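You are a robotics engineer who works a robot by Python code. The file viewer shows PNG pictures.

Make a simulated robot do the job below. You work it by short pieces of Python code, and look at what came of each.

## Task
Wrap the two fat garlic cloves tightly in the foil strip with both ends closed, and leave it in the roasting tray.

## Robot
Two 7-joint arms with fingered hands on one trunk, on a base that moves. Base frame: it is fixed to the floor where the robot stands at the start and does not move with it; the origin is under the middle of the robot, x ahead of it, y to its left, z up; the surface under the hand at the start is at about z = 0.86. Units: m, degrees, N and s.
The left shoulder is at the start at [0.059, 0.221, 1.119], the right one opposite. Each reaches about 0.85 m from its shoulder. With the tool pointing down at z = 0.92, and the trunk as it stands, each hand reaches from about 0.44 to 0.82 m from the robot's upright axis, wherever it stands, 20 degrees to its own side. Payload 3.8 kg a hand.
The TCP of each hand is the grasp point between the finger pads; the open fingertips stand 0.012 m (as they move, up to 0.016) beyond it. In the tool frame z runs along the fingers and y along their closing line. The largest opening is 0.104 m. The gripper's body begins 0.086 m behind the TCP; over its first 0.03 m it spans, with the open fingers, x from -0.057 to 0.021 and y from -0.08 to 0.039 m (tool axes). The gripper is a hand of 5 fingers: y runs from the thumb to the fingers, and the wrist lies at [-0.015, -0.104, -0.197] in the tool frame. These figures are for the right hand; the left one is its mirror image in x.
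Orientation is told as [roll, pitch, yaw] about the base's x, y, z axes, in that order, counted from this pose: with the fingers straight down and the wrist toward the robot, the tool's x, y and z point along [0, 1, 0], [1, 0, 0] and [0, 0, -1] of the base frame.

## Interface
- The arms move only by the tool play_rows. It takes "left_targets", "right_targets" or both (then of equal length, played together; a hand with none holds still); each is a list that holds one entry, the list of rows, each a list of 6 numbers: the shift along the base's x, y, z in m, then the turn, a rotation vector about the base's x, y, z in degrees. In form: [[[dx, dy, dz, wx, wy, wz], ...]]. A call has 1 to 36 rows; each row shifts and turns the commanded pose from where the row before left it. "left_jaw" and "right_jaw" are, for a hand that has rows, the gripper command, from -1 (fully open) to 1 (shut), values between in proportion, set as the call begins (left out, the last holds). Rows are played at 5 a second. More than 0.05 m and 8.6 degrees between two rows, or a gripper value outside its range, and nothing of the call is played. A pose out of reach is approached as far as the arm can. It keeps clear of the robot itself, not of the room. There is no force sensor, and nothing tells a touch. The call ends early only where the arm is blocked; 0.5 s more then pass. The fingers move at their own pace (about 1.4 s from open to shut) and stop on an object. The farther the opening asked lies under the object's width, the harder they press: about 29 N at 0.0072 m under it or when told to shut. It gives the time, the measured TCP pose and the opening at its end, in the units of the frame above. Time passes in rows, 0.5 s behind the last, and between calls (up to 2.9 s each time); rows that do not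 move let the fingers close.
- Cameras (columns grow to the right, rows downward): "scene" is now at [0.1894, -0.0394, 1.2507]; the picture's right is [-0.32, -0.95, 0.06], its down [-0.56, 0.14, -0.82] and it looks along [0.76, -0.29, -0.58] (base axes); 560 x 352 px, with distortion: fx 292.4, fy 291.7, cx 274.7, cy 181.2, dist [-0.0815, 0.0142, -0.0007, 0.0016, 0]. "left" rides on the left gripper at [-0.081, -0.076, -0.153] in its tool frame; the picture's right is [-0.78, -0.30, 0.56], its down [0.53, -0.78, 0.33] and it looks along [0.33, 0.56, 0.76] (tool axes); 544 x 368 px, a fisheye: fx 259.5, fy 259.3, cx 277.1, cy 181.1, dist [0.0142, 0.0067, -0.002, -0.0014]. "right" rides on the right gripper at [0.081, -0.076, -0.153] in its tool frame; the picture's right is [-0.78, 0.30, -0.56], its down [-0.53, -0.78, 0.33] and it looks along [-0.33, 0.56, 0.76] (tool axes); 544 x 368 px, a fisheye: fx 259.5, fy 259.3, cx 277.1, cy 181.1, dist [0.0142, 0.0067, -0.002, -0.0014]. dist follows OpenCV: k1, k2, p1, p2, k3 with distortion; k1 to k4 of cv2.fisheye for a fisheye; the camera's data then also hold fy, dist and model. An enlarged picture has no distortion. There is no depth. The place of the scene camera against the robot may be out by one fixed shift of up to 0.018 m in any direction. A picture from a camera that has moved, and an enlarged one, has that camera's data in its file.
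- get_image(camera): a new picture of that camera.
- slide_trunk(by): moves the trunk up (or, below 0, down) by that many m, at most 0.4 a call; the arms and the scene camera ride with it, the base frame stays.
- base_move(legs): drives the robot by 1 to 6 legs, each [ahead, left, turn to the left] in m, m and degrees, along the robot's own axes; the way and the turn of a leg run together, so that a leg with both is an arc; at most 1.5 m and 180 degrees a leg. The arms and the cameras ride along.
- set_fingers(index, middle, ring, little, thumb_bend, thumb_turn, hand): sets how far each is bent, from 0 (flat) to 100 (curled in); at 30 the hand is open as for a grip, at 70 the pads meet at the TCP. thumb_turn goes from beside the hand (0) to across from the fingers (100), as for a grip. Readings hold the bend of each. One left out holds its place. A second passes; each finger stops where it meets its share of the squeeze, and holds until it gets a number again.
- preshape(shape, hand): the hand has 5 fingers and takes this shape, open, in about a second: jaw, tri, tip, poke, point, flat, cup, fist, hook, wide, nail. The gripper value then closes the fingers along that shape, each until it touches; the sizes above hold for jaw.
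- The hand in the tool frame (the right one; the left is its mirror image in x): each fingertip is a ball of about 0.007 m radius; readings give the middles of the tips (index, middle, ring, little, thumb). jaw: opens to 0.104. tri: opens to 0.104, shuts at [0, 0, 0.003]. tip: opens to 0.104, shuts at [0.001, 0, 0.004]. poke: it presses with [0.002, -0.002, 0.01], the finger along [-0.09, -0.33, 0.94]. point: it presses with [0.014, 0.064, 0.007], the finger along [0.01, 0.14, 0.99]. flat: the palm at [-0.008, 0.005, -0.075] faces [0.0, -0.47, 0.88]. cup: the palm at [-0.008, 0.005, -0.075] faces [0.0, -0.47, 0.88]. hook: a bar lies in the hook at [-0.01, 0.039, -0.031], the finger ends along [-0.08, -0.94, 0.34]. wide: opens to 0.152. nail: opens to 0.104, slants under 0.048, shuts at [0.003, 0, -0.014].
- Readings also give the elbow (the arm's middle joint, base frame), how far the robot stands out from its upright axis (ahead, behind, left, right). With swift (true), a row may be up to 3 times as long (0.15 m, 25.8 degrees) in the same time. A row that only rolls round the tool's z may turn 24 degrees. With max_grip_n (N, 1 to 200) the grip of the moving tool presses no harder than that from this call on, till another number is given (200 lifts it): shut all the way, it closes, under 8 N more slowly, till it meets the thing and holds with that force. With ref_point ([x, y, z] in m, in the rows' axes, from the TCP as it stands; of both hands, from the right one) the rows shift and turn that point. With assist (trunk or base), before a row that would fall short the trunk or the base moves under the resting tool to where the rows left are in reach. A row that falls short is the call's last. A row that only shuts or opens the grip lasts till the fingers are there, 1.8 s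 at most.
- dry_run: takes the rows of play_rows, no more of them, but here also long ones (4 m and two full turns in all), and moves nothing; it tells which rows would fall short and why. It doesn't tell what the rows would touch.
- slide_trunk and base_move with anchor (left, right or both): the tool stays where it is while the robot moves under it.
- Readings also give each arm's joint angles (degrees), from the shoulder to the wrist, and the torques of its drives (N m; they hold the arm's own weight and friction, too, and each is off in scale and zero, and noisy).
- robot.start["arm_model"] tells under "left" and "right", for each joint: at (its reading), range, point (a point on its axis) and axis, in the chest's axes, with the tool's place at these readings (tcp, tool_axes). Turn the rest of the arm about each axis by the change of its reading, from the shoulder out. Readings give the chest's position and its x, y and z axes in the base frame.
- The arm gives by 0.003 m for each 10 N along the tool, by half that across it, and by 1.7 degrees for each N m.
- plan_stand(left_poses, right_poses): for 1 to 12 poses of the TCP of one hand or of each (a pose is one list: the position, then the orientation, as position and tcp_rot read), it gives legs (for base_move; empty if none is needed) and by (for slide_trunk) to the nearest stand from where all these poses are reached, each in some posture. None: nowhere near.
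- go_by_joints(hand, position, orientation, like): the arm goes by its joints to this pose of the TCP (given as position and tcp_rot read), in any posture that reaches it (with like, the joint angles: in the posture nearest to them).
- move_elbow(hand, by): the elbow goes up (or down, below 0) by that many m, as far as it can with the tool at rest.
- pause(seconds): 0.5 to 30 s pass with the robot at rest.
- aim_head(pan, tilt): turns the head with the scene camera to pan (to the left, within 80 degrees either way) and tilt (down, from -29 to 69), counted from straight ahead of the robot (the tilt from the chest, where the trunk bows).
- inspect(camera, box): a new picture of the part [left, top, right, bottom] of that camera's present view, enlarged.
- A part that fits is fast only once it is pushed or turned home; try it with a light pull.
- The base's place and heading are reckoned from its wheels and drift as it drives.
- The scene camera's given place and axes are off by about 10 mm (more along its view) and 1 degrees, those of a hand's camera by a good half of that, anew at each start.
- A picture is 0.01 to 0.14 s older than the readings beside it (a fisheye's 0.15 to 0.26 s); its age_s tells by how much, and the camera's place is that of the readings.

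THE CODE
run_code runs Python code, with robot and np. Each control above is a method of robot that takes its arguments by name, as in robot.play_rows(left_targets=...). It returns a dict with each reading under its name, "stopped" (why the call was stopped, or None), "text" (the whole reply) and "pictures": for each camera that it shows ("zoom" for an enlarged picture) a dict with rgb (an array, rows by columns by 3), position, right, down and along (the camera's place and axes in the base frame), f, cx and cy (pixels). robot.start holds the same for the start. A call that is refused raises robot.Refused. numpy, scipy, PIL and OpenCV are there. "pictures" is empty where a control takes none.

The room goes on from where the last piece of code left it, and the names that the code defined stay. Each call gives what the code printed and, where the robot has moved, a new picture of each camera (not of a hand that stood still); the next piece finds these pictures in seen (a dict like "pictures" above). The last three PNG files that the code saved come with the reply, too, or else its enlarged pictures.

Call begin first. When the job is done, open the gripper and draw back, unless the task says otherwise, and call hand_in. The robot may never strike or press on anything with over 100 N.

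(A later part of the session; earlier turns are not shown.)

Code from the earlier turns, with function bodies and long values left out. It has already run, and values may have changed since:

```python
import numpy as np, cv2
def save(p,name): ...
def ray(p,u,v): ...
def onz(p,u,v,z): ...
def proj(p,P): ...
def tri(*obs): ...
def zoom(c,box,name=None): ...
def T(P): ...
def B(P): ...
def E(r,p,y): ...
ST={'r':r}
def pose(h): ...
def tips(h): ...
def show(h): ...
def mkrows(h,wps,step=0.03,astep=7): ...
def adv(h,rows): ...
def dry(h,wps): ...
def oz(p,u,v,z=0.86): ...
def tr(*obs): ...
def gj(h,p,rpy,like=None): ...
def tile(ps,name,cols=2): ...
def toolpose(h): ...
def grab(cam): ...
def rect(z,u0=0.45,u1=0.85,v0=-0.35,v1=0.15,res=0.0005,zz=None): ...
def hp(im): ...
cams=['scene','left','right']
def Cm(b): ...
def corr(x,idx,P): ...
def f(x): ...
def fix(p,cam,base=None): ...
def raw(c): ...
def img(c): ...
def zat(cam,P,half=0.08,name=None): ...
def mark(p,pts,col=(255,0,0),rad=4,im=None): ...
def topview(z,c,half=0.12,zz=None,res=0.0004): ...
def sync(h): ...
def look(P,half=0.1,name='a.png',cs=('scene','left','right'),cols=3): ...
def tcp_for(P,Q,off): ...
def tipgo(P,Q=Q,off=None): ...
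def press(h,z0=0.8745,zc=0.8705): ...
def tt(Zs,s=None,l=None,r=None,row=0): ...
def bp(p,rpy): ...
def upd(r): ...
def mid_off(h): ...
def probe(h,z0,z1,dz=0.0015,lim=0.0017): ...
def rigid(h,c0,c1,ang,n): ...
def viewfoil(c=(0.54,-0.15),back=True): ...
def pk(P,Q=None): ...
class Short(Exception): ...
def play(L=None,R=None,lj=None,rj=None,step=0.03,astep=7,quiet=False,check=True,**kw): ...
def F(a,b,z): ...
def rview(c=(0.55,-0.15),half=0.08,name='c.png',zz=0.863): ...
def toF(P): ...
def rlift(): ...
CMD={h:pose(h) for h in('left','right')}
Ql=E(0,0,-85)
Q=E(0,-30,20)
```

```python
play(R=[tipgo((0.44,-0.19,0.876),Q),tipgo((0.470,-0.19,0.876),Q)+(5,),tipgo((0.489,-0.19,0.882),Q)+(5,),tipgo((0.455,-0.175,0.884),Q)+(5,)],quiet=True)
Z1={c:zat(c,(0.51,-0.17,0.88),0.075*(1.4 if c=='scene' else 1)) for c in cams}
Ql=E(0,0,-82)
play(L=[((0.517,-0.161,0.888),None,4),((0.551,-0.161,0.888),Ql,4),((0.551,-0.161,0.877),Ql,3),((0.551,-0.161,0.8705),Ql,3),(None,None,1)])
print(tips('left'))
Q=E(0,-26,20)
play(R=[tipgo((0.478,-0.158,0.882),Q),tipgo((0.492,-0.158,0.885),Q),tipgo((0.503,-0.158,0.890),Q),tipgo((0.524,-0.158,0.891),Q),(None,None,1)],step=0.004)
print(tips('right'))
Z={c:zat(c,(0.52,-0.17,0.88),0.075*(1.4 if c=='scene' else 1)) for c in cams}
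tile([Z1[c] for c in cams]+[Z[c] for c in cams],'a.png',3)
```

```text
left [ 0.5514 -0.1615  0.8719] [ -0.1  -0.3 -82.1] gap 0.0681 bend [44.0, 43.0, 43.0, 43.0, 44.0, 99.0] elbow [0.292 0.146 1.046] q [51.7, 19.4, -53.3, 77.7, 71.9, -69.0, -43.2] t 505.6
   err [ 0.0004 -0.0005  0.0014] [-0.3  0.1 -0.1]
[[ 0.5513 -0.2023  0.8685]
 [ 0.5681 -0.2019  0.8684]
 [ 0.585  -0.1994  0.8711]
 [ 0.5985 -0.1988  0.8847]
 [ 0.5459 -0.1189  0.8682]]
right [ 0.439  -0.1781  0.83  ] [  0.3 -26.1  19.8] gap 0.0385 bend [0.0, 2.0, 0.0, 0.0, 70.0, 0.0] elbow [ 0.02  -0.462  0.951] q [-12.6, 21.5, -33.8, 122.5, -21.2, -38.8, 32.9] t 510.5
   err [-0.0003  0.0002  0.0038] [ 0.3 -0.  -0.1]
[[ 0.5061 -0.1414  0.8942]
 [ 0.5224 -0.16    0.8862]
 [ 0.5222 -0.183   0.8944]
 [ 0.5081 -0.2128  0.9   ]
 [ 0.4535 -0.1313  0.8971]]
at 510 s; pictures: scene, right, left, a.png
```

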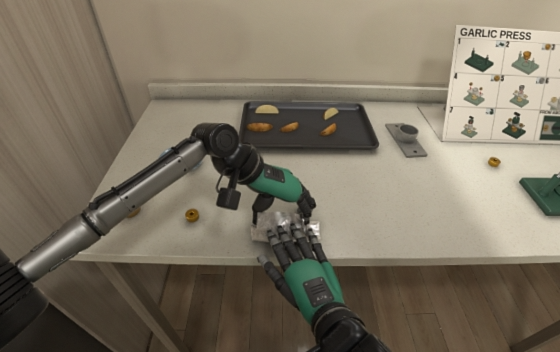

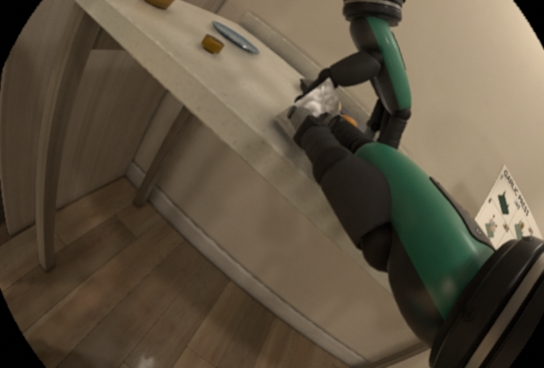

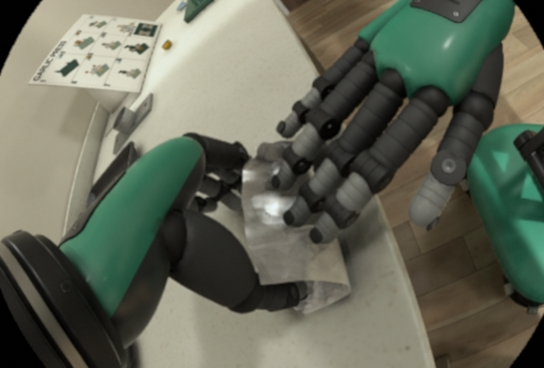

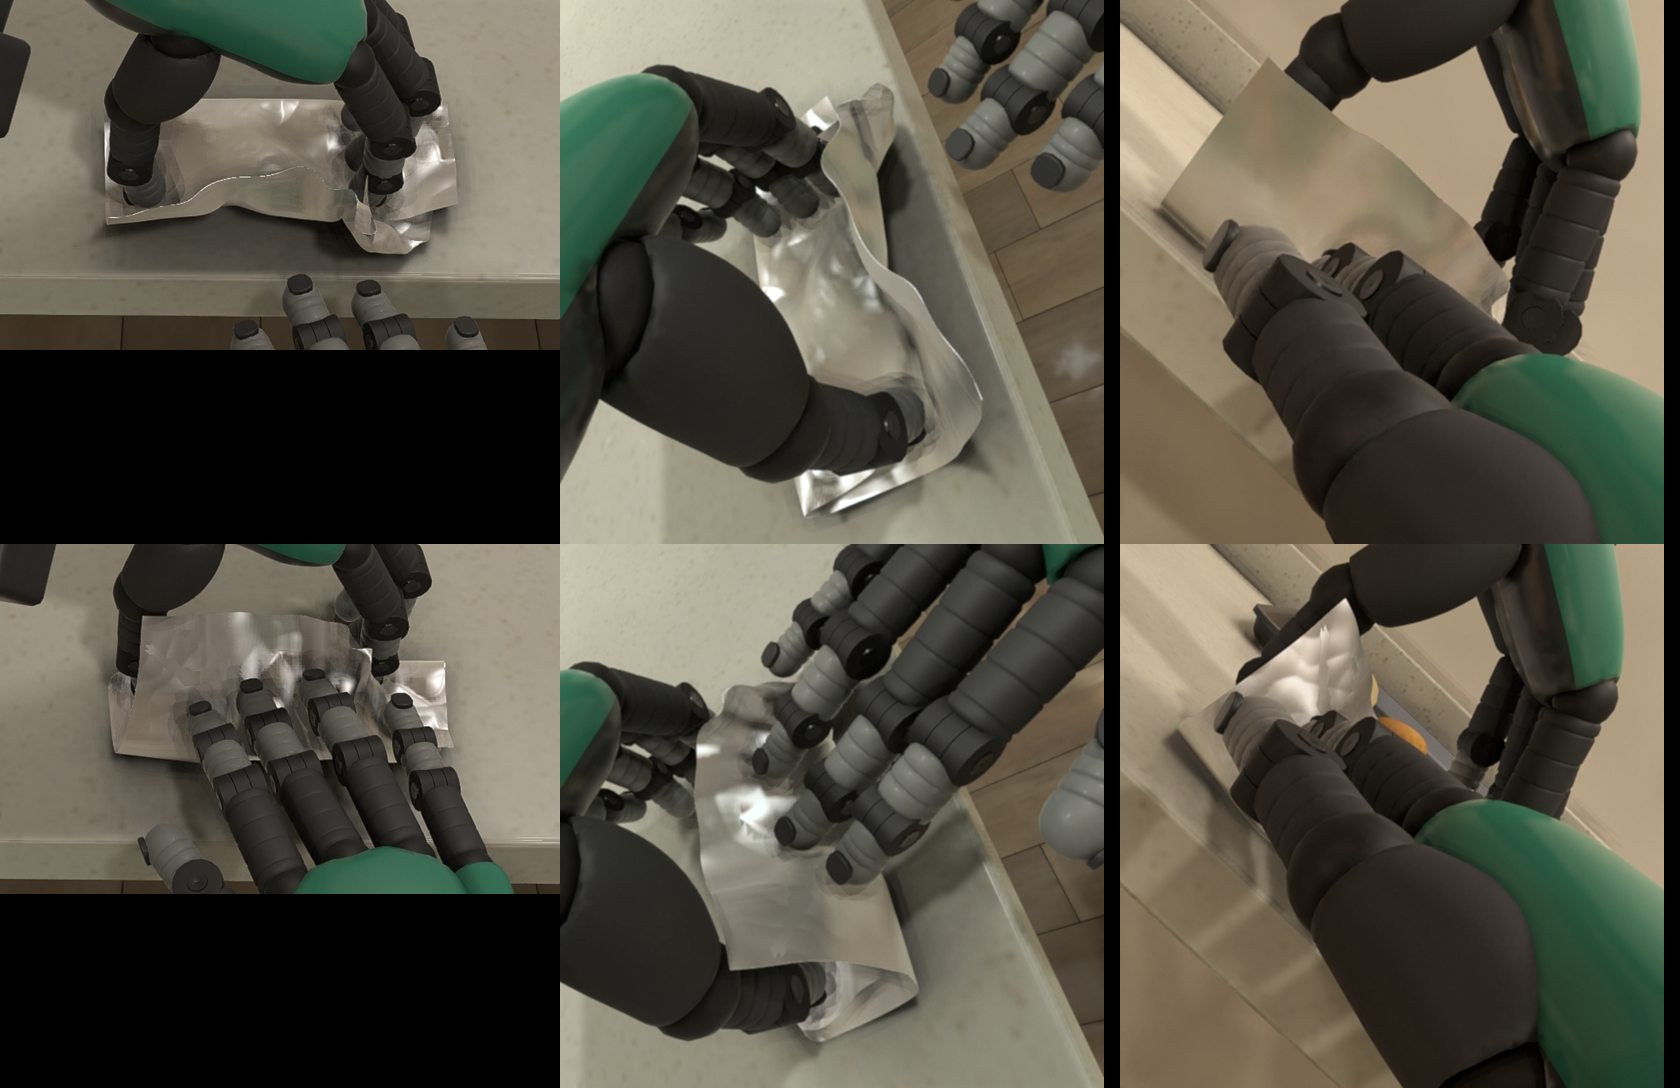

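```python
play(L=[((0.553,-0.161,0.877),None,2),((0.572,-0.161,0.877),None,4),((0.572,-0.161,0.873),None,2)],quiet=True)
play(R=[tipgo((0.528,-0.158,0.894),Q),tipgo((0.548,-0.156,0.892),Q),tipgo((0.551,-0.156,0.886),Q),(None,None,1)],step=0.004)
print(tips('right'),ST['r']['right_joint torques'])
Z1={c:zat(c,(0.53,-0.17,0.875),0.075*(1.4 if c=='scene' else 1)) for c in cams}
play(R=[tipgo((0.548,-0.156,0.915),Q)+(4,),tipgo((0.50,-0.27,0.945),Q)],L=[((0.58,-0.16,0.90),None,4),((0.64,-0.08,0.94),(0,0,-65))])
play(L=[(None,None,2)],quiet=True)
Z={c:zat(c,(0.53,-0.17,0.875),0.075*(1.2 if c=='scene' else 1)) for c in cams}
tile([Z1[c] for c in cams]+[Z[c] for c in cams],'a.png',3)
```

```text
right [ 0.466  -0.1772  0.825 ] [  0.3 -26.1  19.8] gap 0.0385 bend [0.0, 0.0, 0.0, 0.0, 70.0, 0.0] elbow [ 0.045 -0.457  0.944] q [-7.5, 20.4, -33.7, 117.8, -18.0, -38.4, 31.9] t 515.3
   err [-0.0003 -0.0009  0.0038] [ 0.3 -0.  -0.1]
[[ 0.5331 -0.1405  0.8892]
 [ 0.5513 -0.1577  0.8854]
 [ 0.5491 -0.1821  0.8894]
 [ 0.5351 -0.2119  0.895 ]
 [ 0.4805 -0.1304  0.8921]] [3.09, 0.48, 1.99, 9.42, -0.25, 0.64, 0.07]
left [ 0.6387 -0.0805  0.9424] [ -0.2   0.3 -65. ] gap 0.0682 bend [44.0, 44.0, 43.0, 43.0, 44.0, 99.0] elbow [0.315 0.161 1.09 ] q [60.7, 21.6, -46.6, 68.1, 71.4, -72.0, -36.5] t 517.6
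   err [-0.0013 -0.0005  0.0024] [0.2 0.3 0. ]
right [ 0.4163 -0.2897  0.8828] [  0.5 -26.1  19.8] gap 0.0385 bend [0.0, 1.0, 0.0, 0.0, 70.0, 0.0] elbow [-0.012 -0.569  1.027] q [-26.9, 44.0, -14.1, 139.1, -4.8, -35.4, 36.7] t 517.6
   err [0.001  0.0006 0.0026] [0.5 0.1 0. ]
at 518 s; pictures: scene, right, left, a.png
```

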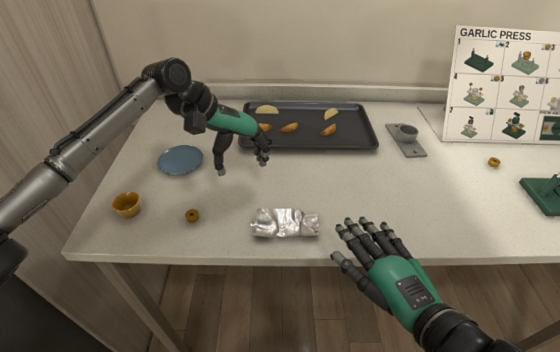

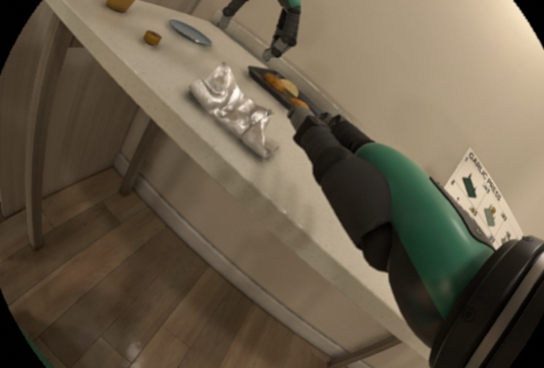

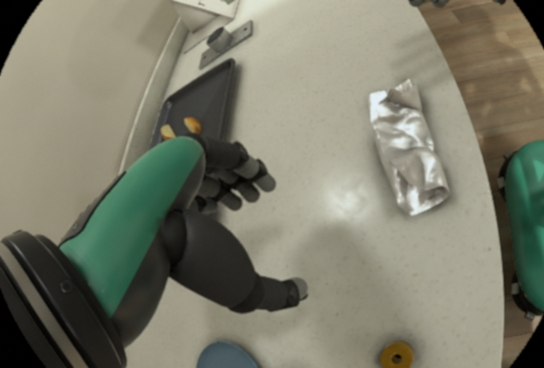

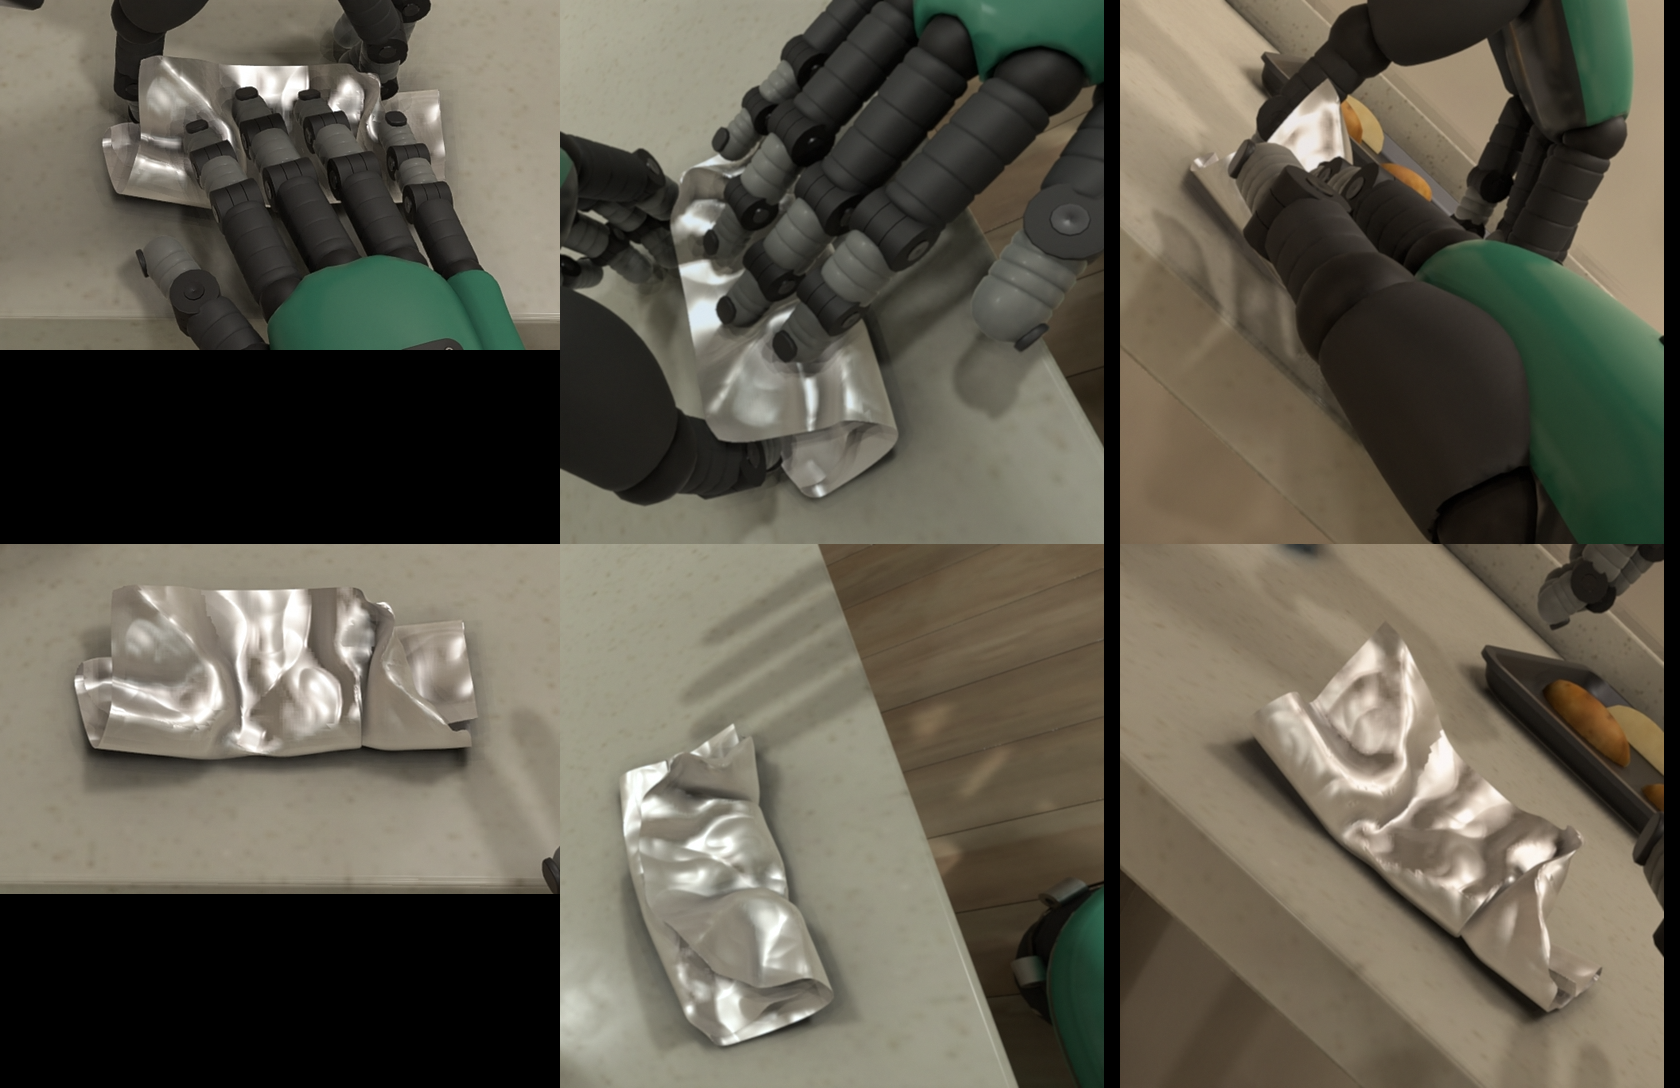

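```python
print('flap2 L corner',tt(Z,(113,593),(716,975),(1386,624),1))
print('near-left',tt(Z,(97,747),(832,995),(1254,722),1))
print('far-left',tt(Z,(76,677),(722,1044),(1297,695),1))
print('near-right',tt(Z,(471,745),(753,738),(1552,1011),1))
print('far-right',tt(Z,(464,621),(620,775),None,1))
print('flap2 R',tt(Z,(390,605),(668,762),(1578,832),1))
play(L=[((0.655,-0.20,0.93),(0,0,-45)),(None,None,2)],quiet=True)
zl=zat('left',(0.545,-0.17,0.875),0.085); print(T(zl['position']))
tile([topview(zl,(0.545,-0.17),0.08,0.872,0.0003),zl['rgb']],'c.png')
```

```text
flap2 L corner (array([ 0.5486, -0.1146,  0.9129]), [0.0012, 0.0028, 0.0016])
near-left (array([ 0.5172, -0.1123,  0.8742]), [0.0012, 0.0007, 0.0007])
far-left (array([ 0.5502, -0.101 ,  0.8734]), [0.0033, 0.0021, 0.0027])
near-right (array([ 0.524 , -0.2324,  0.8687]), [0.0017, 0.0017, 0.0013])
far-right (array([ 0.5772, -0.234 ,  0.8697]), [0.0003, 0.0003])
flap2 R (array([ 0.5522, -0.2024,  0.9067]), [0.0016, 0.0003, 0.0016])
[ 0.5439 -0.209   1.0804]
at 520 s; pictures: scene, left, c.png
```

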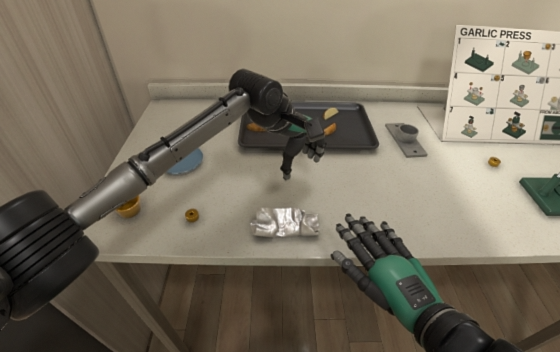

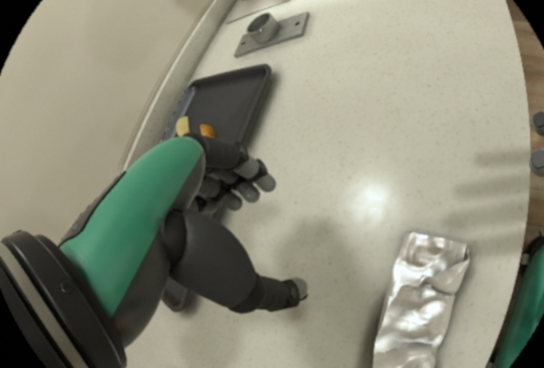

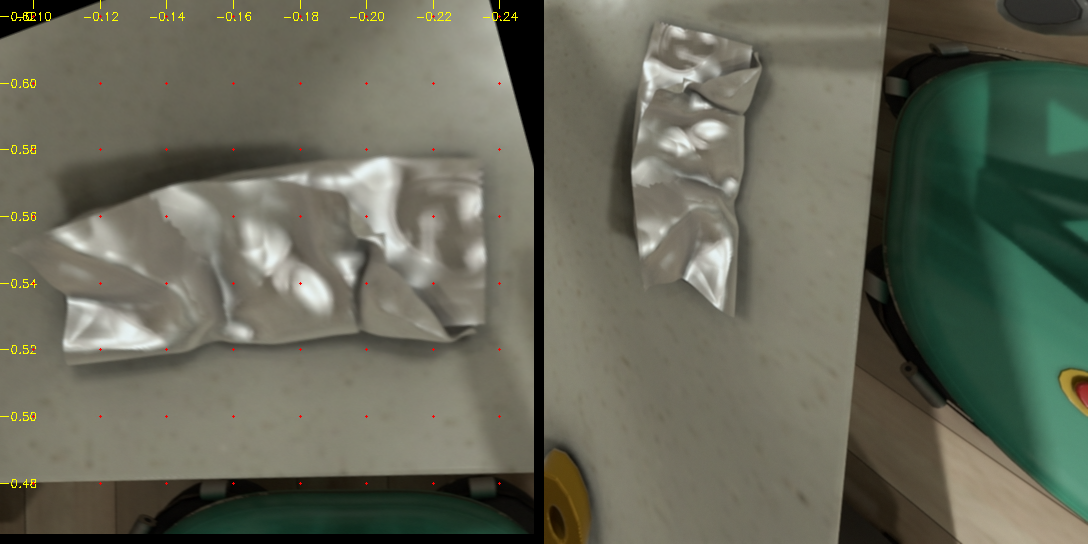

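```python
play(L=[((0.68,-0.04,0.95),(0,0,-65))],quiet=True)
Q=E(0,-31,15)
upd(robot.set_fingers(index=0,middle=0,ring=0,little=0,hand='right'))
play(R=[tipgo((0.52,-0.20,0.945),Q),tipgo((0.555,-0.137,0.93),Q)],quiet=True)
play(R=[tipgo((0.572,-0.137,0.912),Q),tipgo((0.585,-0.137,0.893),Q),tipgo((0.587,-0.137,0.8865),Q),(None,None,1)],step=0.004)
print(tips('right'),ST['r']['right_joint torques'])
play(R=[tipgo((0.585,-0.137,0.92),Q)+(5,),tipgo((0.565,-0.185,0.925),Q)],quiet=True)
play(R=[tipgo((0.578,-0.185,0.907),Q),tipgo((0.590,-0.185,0.892),Q),tipgo((0.591,-0.185,0.8865),Q),(None,None,1)],step=0.004)
print(tips('right'),ST['r']['right_joint torques'])
play(R=[tipgo((0.589,-0.185,0.92),Q)+(5,),tipgo((0.52,-0.30,0.945),Q),(None,None,2)],quiet=True)
Z=look((0.55,-0.17,0.875),0.075,'a.png')
```

```text
right [ 0.5064 -0.1491  0.8179] [  0.2 -31.1  15. ] gap 0.0385 bend [0.0, 2.0, 0.0, 0.0, 70.0, 0.0] elbow [ 0.064 -0.412  0.935] q [-3.1, 11.7, -35.6, 107.2, -33.4, -34.4, 42.6] t 529.1
   err [-0.0002 -0.0008  0.0035] [ 0.2 -0.1  0.1]
[[ 0.5707 -0.1195  0.8884]
 [ 0.5863 -0.1388  0.8813]
 [ 0.5831 -0.1624  0.8888]
 [ 0.5662 -0.191   0.8923]
 [ 0.519  -0.1051  0.8873]] [3.92, -0.5, 1.55, 10.12, -0.3, 0.54, 0.02]
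right [ 0.5096 -0.1959  0.8179] [  0.3 -31.1  15.1] gap 0.0385 bend [0.0, 0.0, 0.0, 0.0, 70.0, 0.0] elbow [ 0.061 -0.451  0.944] q [-4.3, 18.9, -31.8, 110.4, -26.6, -32.2, 41.8] t 534.4
   err [-0.001   0.0004  0.0035] [ 0.3 -0.   0.3]
[[ 0.5738 -0.1662  0.8884]
 [ 0.5902 -0.185   0.889 ]
 [ 0.5864 -0.209   0.8887]
 [ 0.5696 -0.2377  0.8922]
 [ 0.5221 -0.1519  0.8873]] [4.2, 1.24, 2.3, 9.95, -0.24, 0.57, 0.02]
at 537 s; pictures: scene, right, left, a.png
```

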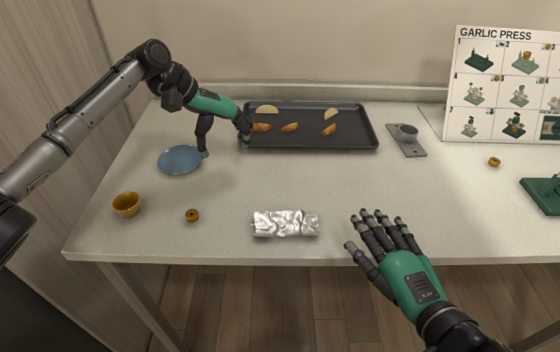

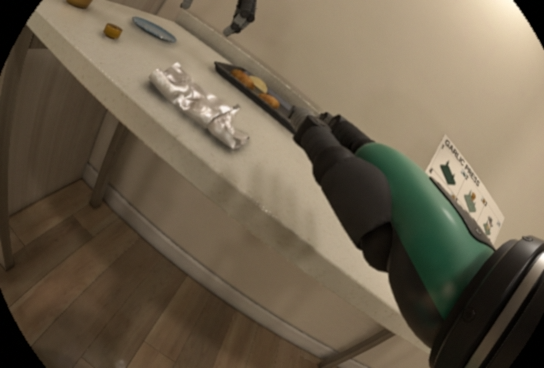

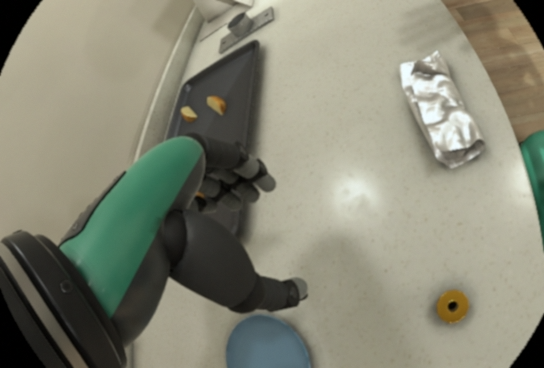

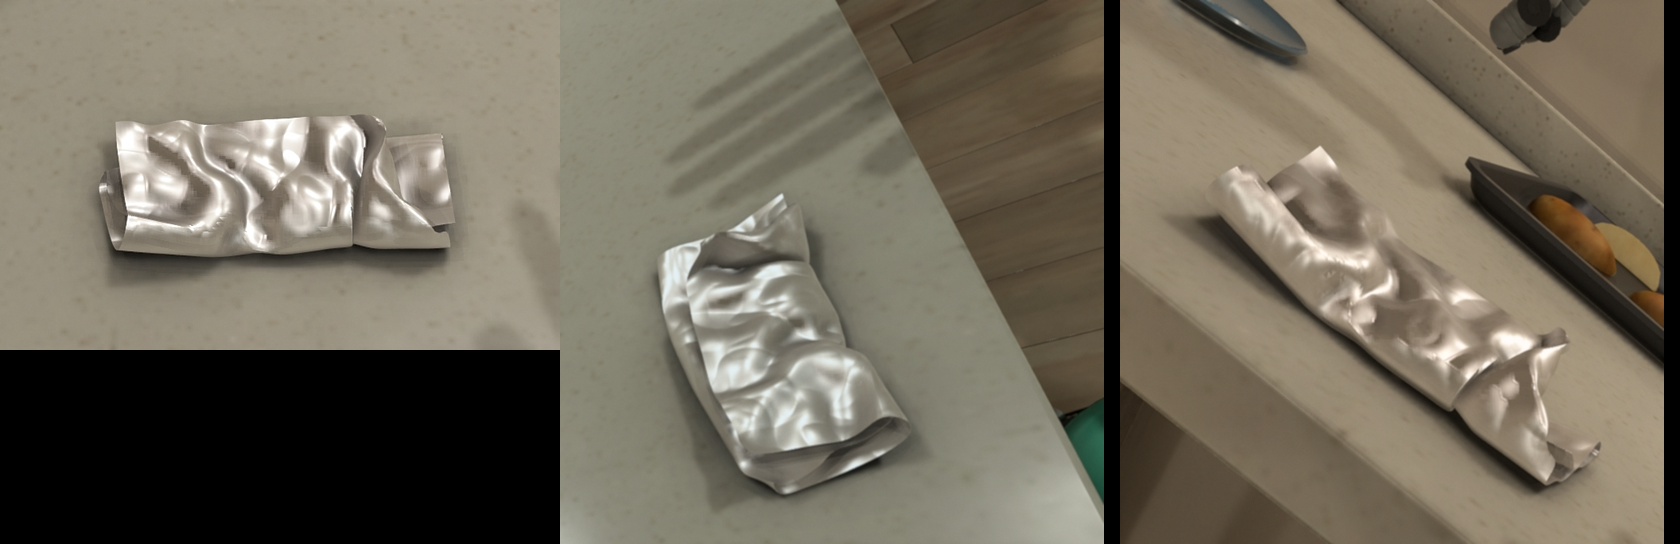

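```python
play(R=[tipgo((0.55,-0.42,0.96),E(0,-20,25))],quiet=True)
Ql=E(0,0,3)
play(L=[((0.60,-0.10,0.95),(0,0,-30)),((0.536,-0.170,0.915),Ql),(None,None,1)],lj=0.25,max_grip_n=8)
play(L=[((0.536,-0.170,0.888),Ql,6),(None,None,1)],quiet=True);print(tips('left'))
probe('left',0.885,0.877,dz=0.002,lim=0.003)
Z1={c:zat(c,(0.55,-0.17,0.875),0.07*(1.2 if c=='scene' else 1)) for c in cams}
tile([Z1[c] for c in cams],'a.png',3)
```

```text
left [ 0.5339 -0.1698  0.9164] [-0.1 -0.2  2.9] gap 0.0406 bend [55.0, 55.0, 55.0, 55.0, 54.0, 100.0] elbow [0.283 0.12  1.028] q [47.8, 14.7, -60.1, 101.2, 12.5, -93.0, 62.7] t 541.6
   err [-0.0021  0.0002  0.0014] [-0.1 -0.2 -0.1]
[[ 0.5605 -0.176   0.8866]
 [ 0.5605 -0.1597  0.8859]
 [ 0.5588 -0.1426  0.8887]
 [ 0.5605 -0.128   0.9019]
 [ 0.5061 -0.1734  0.8875]]
0.885 [ 0.     -0.0009  0.    ] [0.8817 0.881  0.8838 0.897  0.8826] [12.75, -1.14, 5.05, 5.05, -0.71, 0.36, 0.0]
0.883 [-0.0004 -0.0002 -0.0003] [0.8794 0.8787 0.8815 0.8947 0.8803] [12.77, -1.53, 4.99, 5.05, -0.71, 0.37, 0.0]
0.881 [-0.0001 -0.0016  0.0008] [0.8785 0.8778 0.8806 0.8938 0.8794] [12.71, -1.28, 5.1, 5.25, -0.72, 0.36, -0.01]
0.879 [ 0.0004 -0.0019  0.0007] [0.8764 0.8757 0.8785 0.8917 0.8773] [12.69, -1.42, 4.99, 5.11, -0.7, 0.37, 0.02]
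0.877 [ 0.0001 -0.0002  0.0009] [0.8746 0.8739 0.8767 0.8899 0.8755] [12.75, -1.08, 4.91, 5.04, -0.68, 0.33, 0.01]
at 549 s; pictures: scene, right, left, a.png
```

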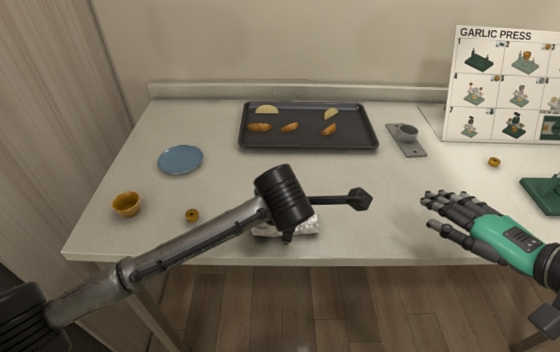

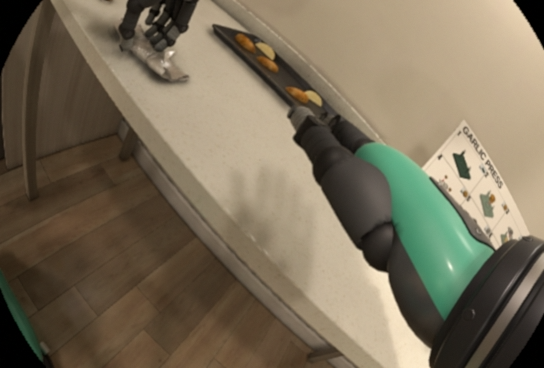

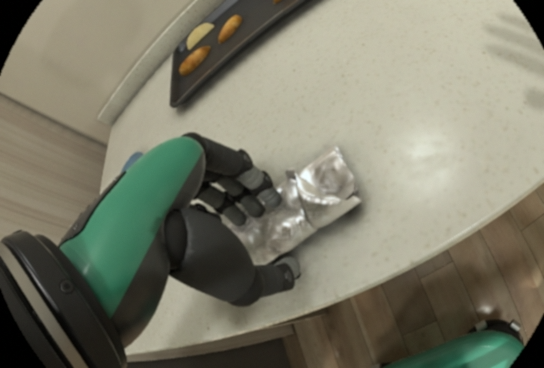

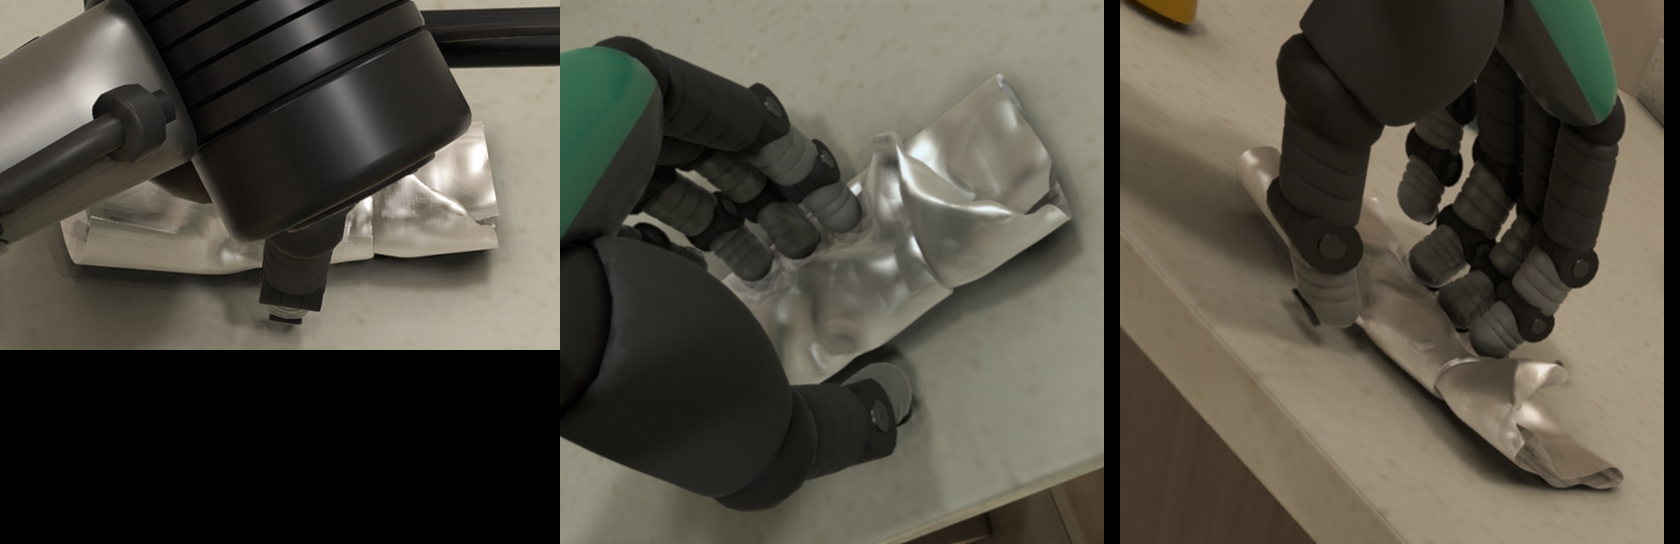

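```python
probe('left',0.875,0.874,dz=0.002,lim=0.003)
play(L=[((0.536,-0.170,0.915),None,5),((0.60,-0.14,0.94),(0,0,-50)),((0.655,-0.16,0.93),(0,0,-55)),(None,None,2)],quiet=True)
def top(c,half=0.08,zz=0.872,cam='left'):
    zl=zat(cam,(c[0],c[1],0.875),half*1.05); return topview(zl,c,half,zz,0.0003),zl
im,zl=top((0.545,-0.17))
Z={c:zat(c,(0.545,-0.17,0.875),0.07*(1.2 if c=='scene' else 1)) for c in ('scene','right')}
tile([im,Z['scene'],Z['right']],'a.png',3)
```

```text
0.875 [-0.0003 -0.0012  0.0017] [0.8734 0.8727 0.8755 0.8887 0.8743] [12.46, -1.74, 4.84, 4.97, -0.69, 0.36, 0.0]
at 554 s; pictures: scene, left, a.png
```

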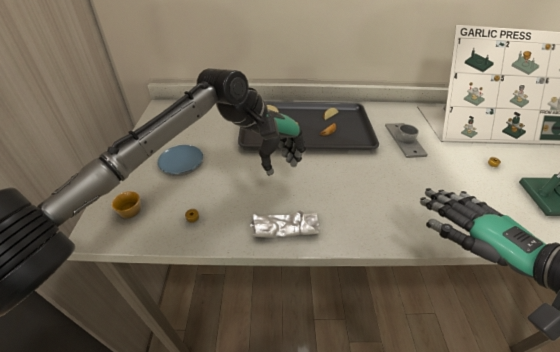

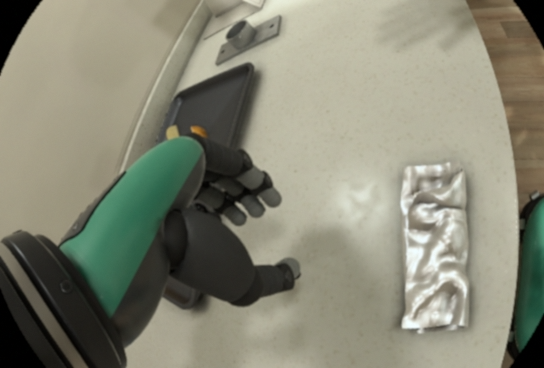

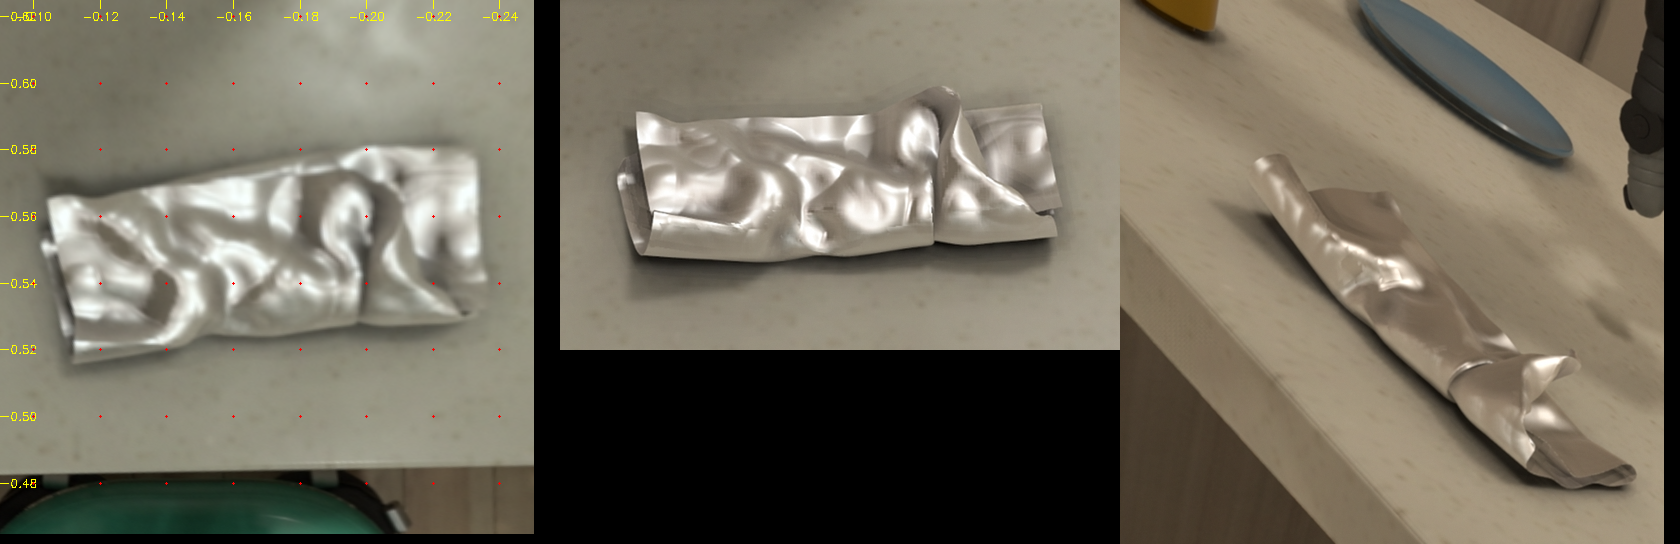

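```python
Q=E(0,-33,20)
play(R=[tipgo((0.50,-0.33,0.93),Q),tipgo((0.47,-0.30,0.885),Q),(None,None,2)],quiet=True)
za=zat('right',(0.545,-0.17,0.872),0.075);print(T(za['position']))
Qp=E(0,0,75)*E(0,-25,0)
play(R=[tipgo((0.52,-0.31,0.93),Q),tipgo((0.615,-0.29,0.885),Qp),(None,None,2)],quiet=True)
zb=zat('right',(0.55,-0.21,0.872),0.05);print(T(zb['position']))
def level(z,scale=1.0):
    up=np.array([0,0,1.]); ang=np.degrees(np.arctan2(up@z['right'],-(up@z['down'])))
    h,w=z['rgb'].shape[:2]; return cv2.warpAffine(z['rgb'],cv2.getRotationMatrix2D((w/2,h/2),ang,scale),(w,h))
tile([level(za),level(zb)],'a.png')
```

```text
[ 0.2286 -0.2874  0.8994]
[ 0.4659 -0.4782  0.9282]
at 560 s; pictures: scene, right, a.png
```

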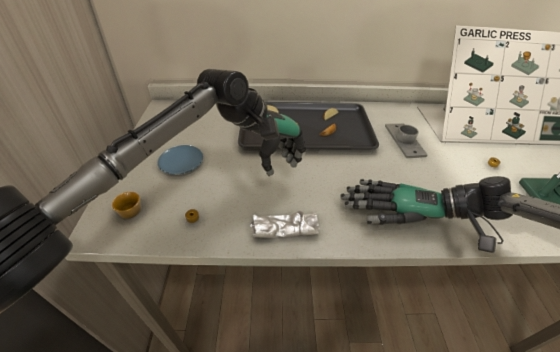

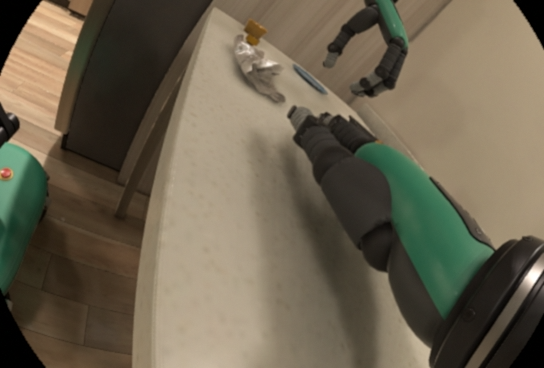

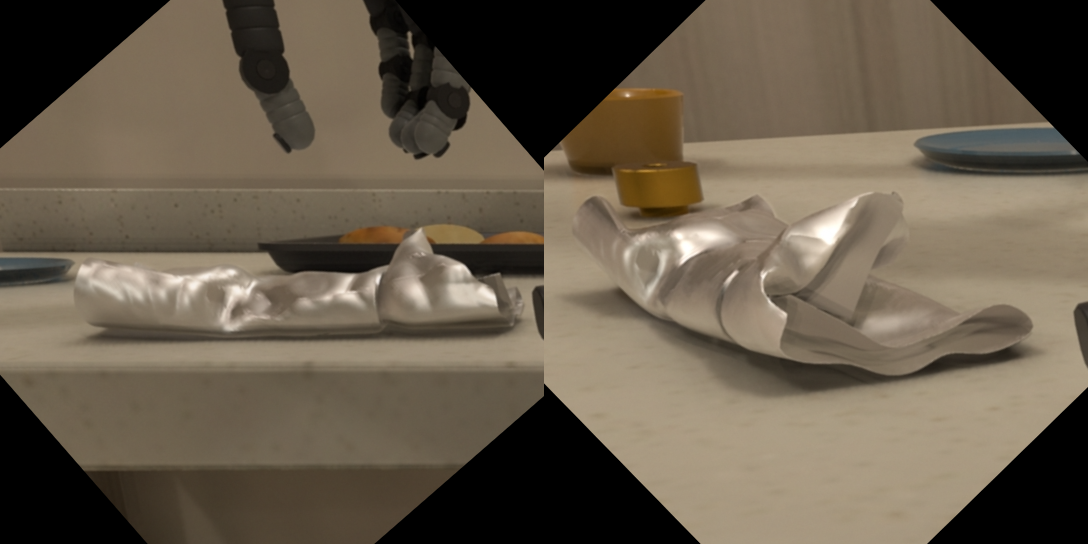

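```python
play(R=[tipgo((0.62,-0.36,0.93),Qp),tipgo((0.60,-0.42,0.96),E(0,-20,45))],quiet=True)
FA=6.5; FO=np.array([0.549,-0.163])
Ql=E(0,0,-90+FA)
play(L=[(F(-0.006,0,0.93),Ql),(F(-0.006,0,0.905),Ql),(None,None,1)],lj=-0.33,max_grip_n=10)
play(L=[(F(-0.006,0,0.878),Ql,9),(None,None,1)],quiet=True)
probe('left',0.875,0.871,dz=0.002,lim=0.003)
print(tips('left'))
play(L=[(F(-0.006,0,0.905),Ql,5),((0.60,-0.14,0.94),(0,0,-60)),((0.655,-0.16,0.93),(0,0,-55)),(None,None,2)],quiet=True)
im,zl=top((0.545,-0.17))
Z={c:zat(c,(0.545,-0.17,0.875),0.07*(1.2 if c=='scene' else 1)) for c in ('scene','right')}
tile([im,Z['scene'],level(Z['right'])],'a.png',3)
```

```text
left [ 0.5414 -0.1654  0.9039] [ -0.1  -0.1 -83.7] gap 0.0666 bend [44.0, 43.0, 43.0, 44.0, 45.0, 99.0] elbow [0.299 0.158 1.062] q [54.5, 21.3, -54.7, 82.3, 74.3, -71.1, -40.1] t 563.7
   err [-0.0017 -0.0018 -0.0011] [-0.1  0.1 -0.2]
0.875 [-0.0004 -0.0014  0.0001] [0.8708 0.8715 0.8749 0.8867 0.8722] [14.76, -0.16, 5.55, 4.63, 0.43, 0.56, 0.02]
0.873 [ 0.0004 -0.001   0.0005] [0.8692 0.8699 0.8733 0.8851 0.8706] [14.97, -0.13, 5.58, 4.56, 0.42, 0.55, 0.0]
0.871 [-0.0012 -0.0004  0.0002] [0.867  0.8676 0.8711 0.8829 0.8683] [13.58, 0.86, 5.02, 4.27, 0.24, 0.44, 0.0]
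[[ 0.5402 -0.2056  0.867 ]
 [ 0.5579 -0.2045  0.8676]
 [ 0.5748 -0.2024  0.8711]
 [ 0.5885 -0.2018  0.8829]
 [ 0.5377 -0.1226  0.8683]]
at 573 s; pictures: scene, right, left, a.png
```

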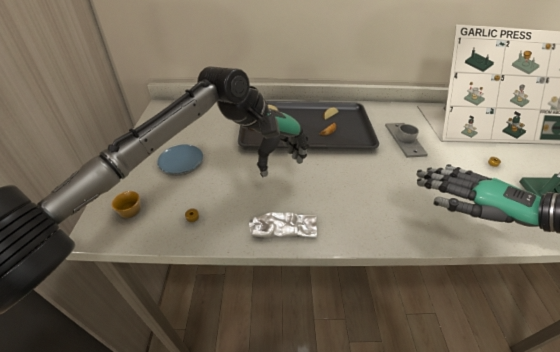

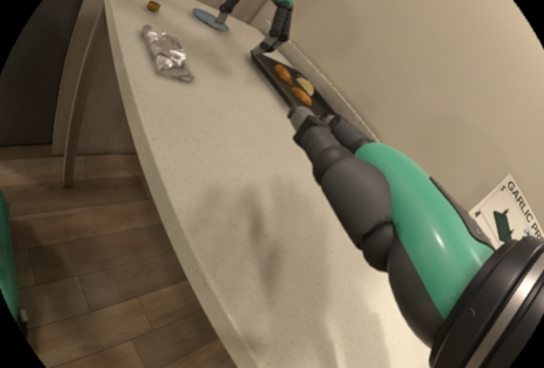

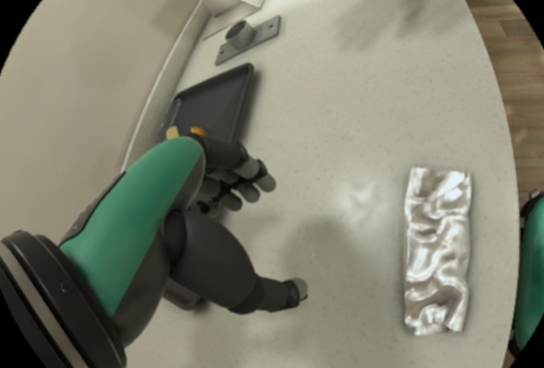

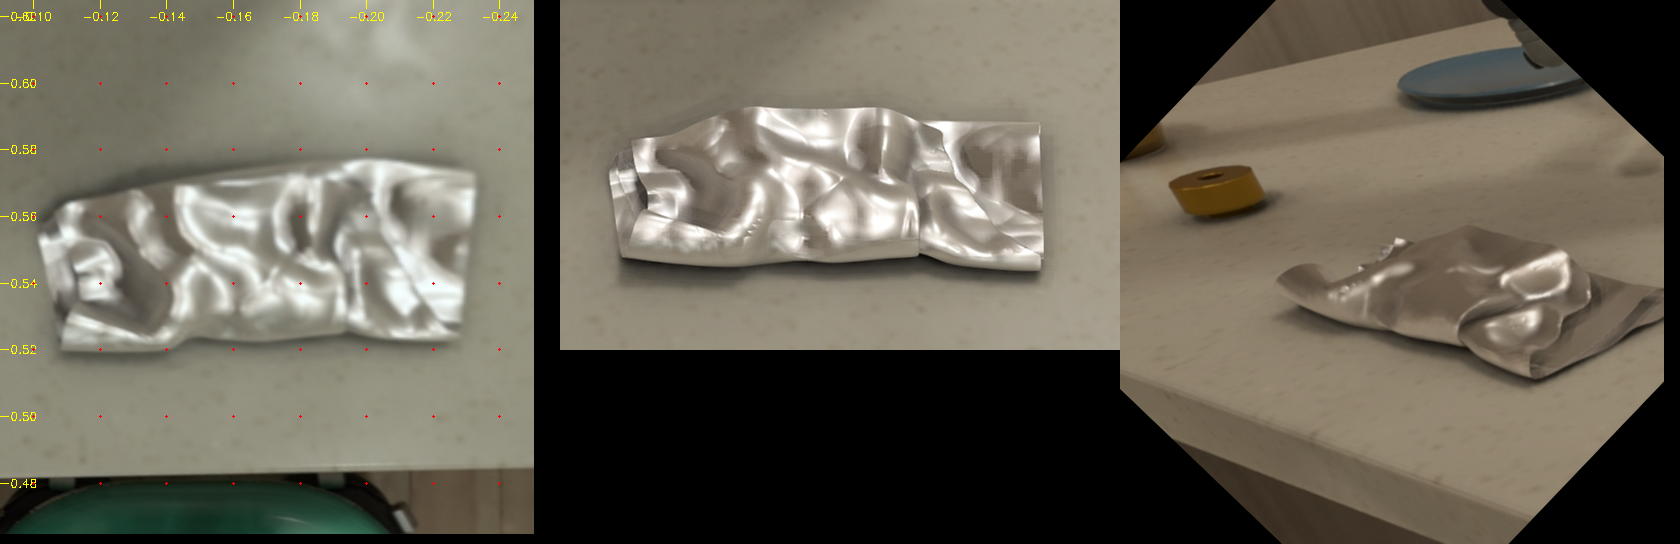

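```python
FA=4.0; FO=np.array([0.547,-0.163])
Ql=E(0,0,-90+FA)
play(L=[(F(-0.004,0,0.93),Ql),(F(-0.004,0,0.90),Ql),(F(-0.004,0,0.877),Ql,5),(F(-0.004,0,0.8712),Ql,3),(None,None,1)],lj=-0.30,quiet=True)
print(tips('left'))
play(L=rigid('left',FO,(0.55,-0.165),90-FA,20),quiet=True)
p=CMD['left'][0]
play(L=[(p+[-0.029,0,0],None,7),(None,None,1)]);print(tips('left'))
p=CMD['left'][0]
play(L=[(p+[0,0,0.03],None,6),((0.58,-0.15,0.94),(0,0,-30)),((0.635,-0.15,0.93),(0,0,-55)),(None,None,2)],quiet=True)
im,zl=top((0.53,-0.165),zz=0.868)
Z={c:zat(c,(0.52,-0.165,0.875),0.075*(1.2 if c=='scene' else 1)) for c in ('scene','right')}
tile([im,Z['scene'],level(Z['right'])],'a.png',3)
```

```text
[[ 0.5397 -0.2058  0.8686]
 [ 0.5563 -0.205   0.8693]
 [ 0.5744 -0.2041  0.8727]
 [ 0.5874 -0.2034  0.8845]
 [ 0.5407 -0.1224  0.8693]]
left [ 0.5194 -0.1691  0.8722] [-0.2  0.  -0.4] gap 0.0662 bend [44.0, 45.0, 44.0, 45.0, 45.0, 99.0] elbow [0.249 0.122 0.996] q [38.4, 14.5, -57.1, 101.6, 6.1, -87.6, 57.5] t 582.7
   err [-0.0016 -0.0001  0.001 ] [-0.2  0.  -0.4]
[[ 0.5604 -0.1757  0.8678]
 [ 0.56   -0.1578  0.8683]
 [ 0.5614 -0.1409  0.8719]
 [ 0.5617 -0.1279  0.8837]
 [ 0.4773 -0.1684  0.8688]]
at 587 s; pictures: scene, left, a.png
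```

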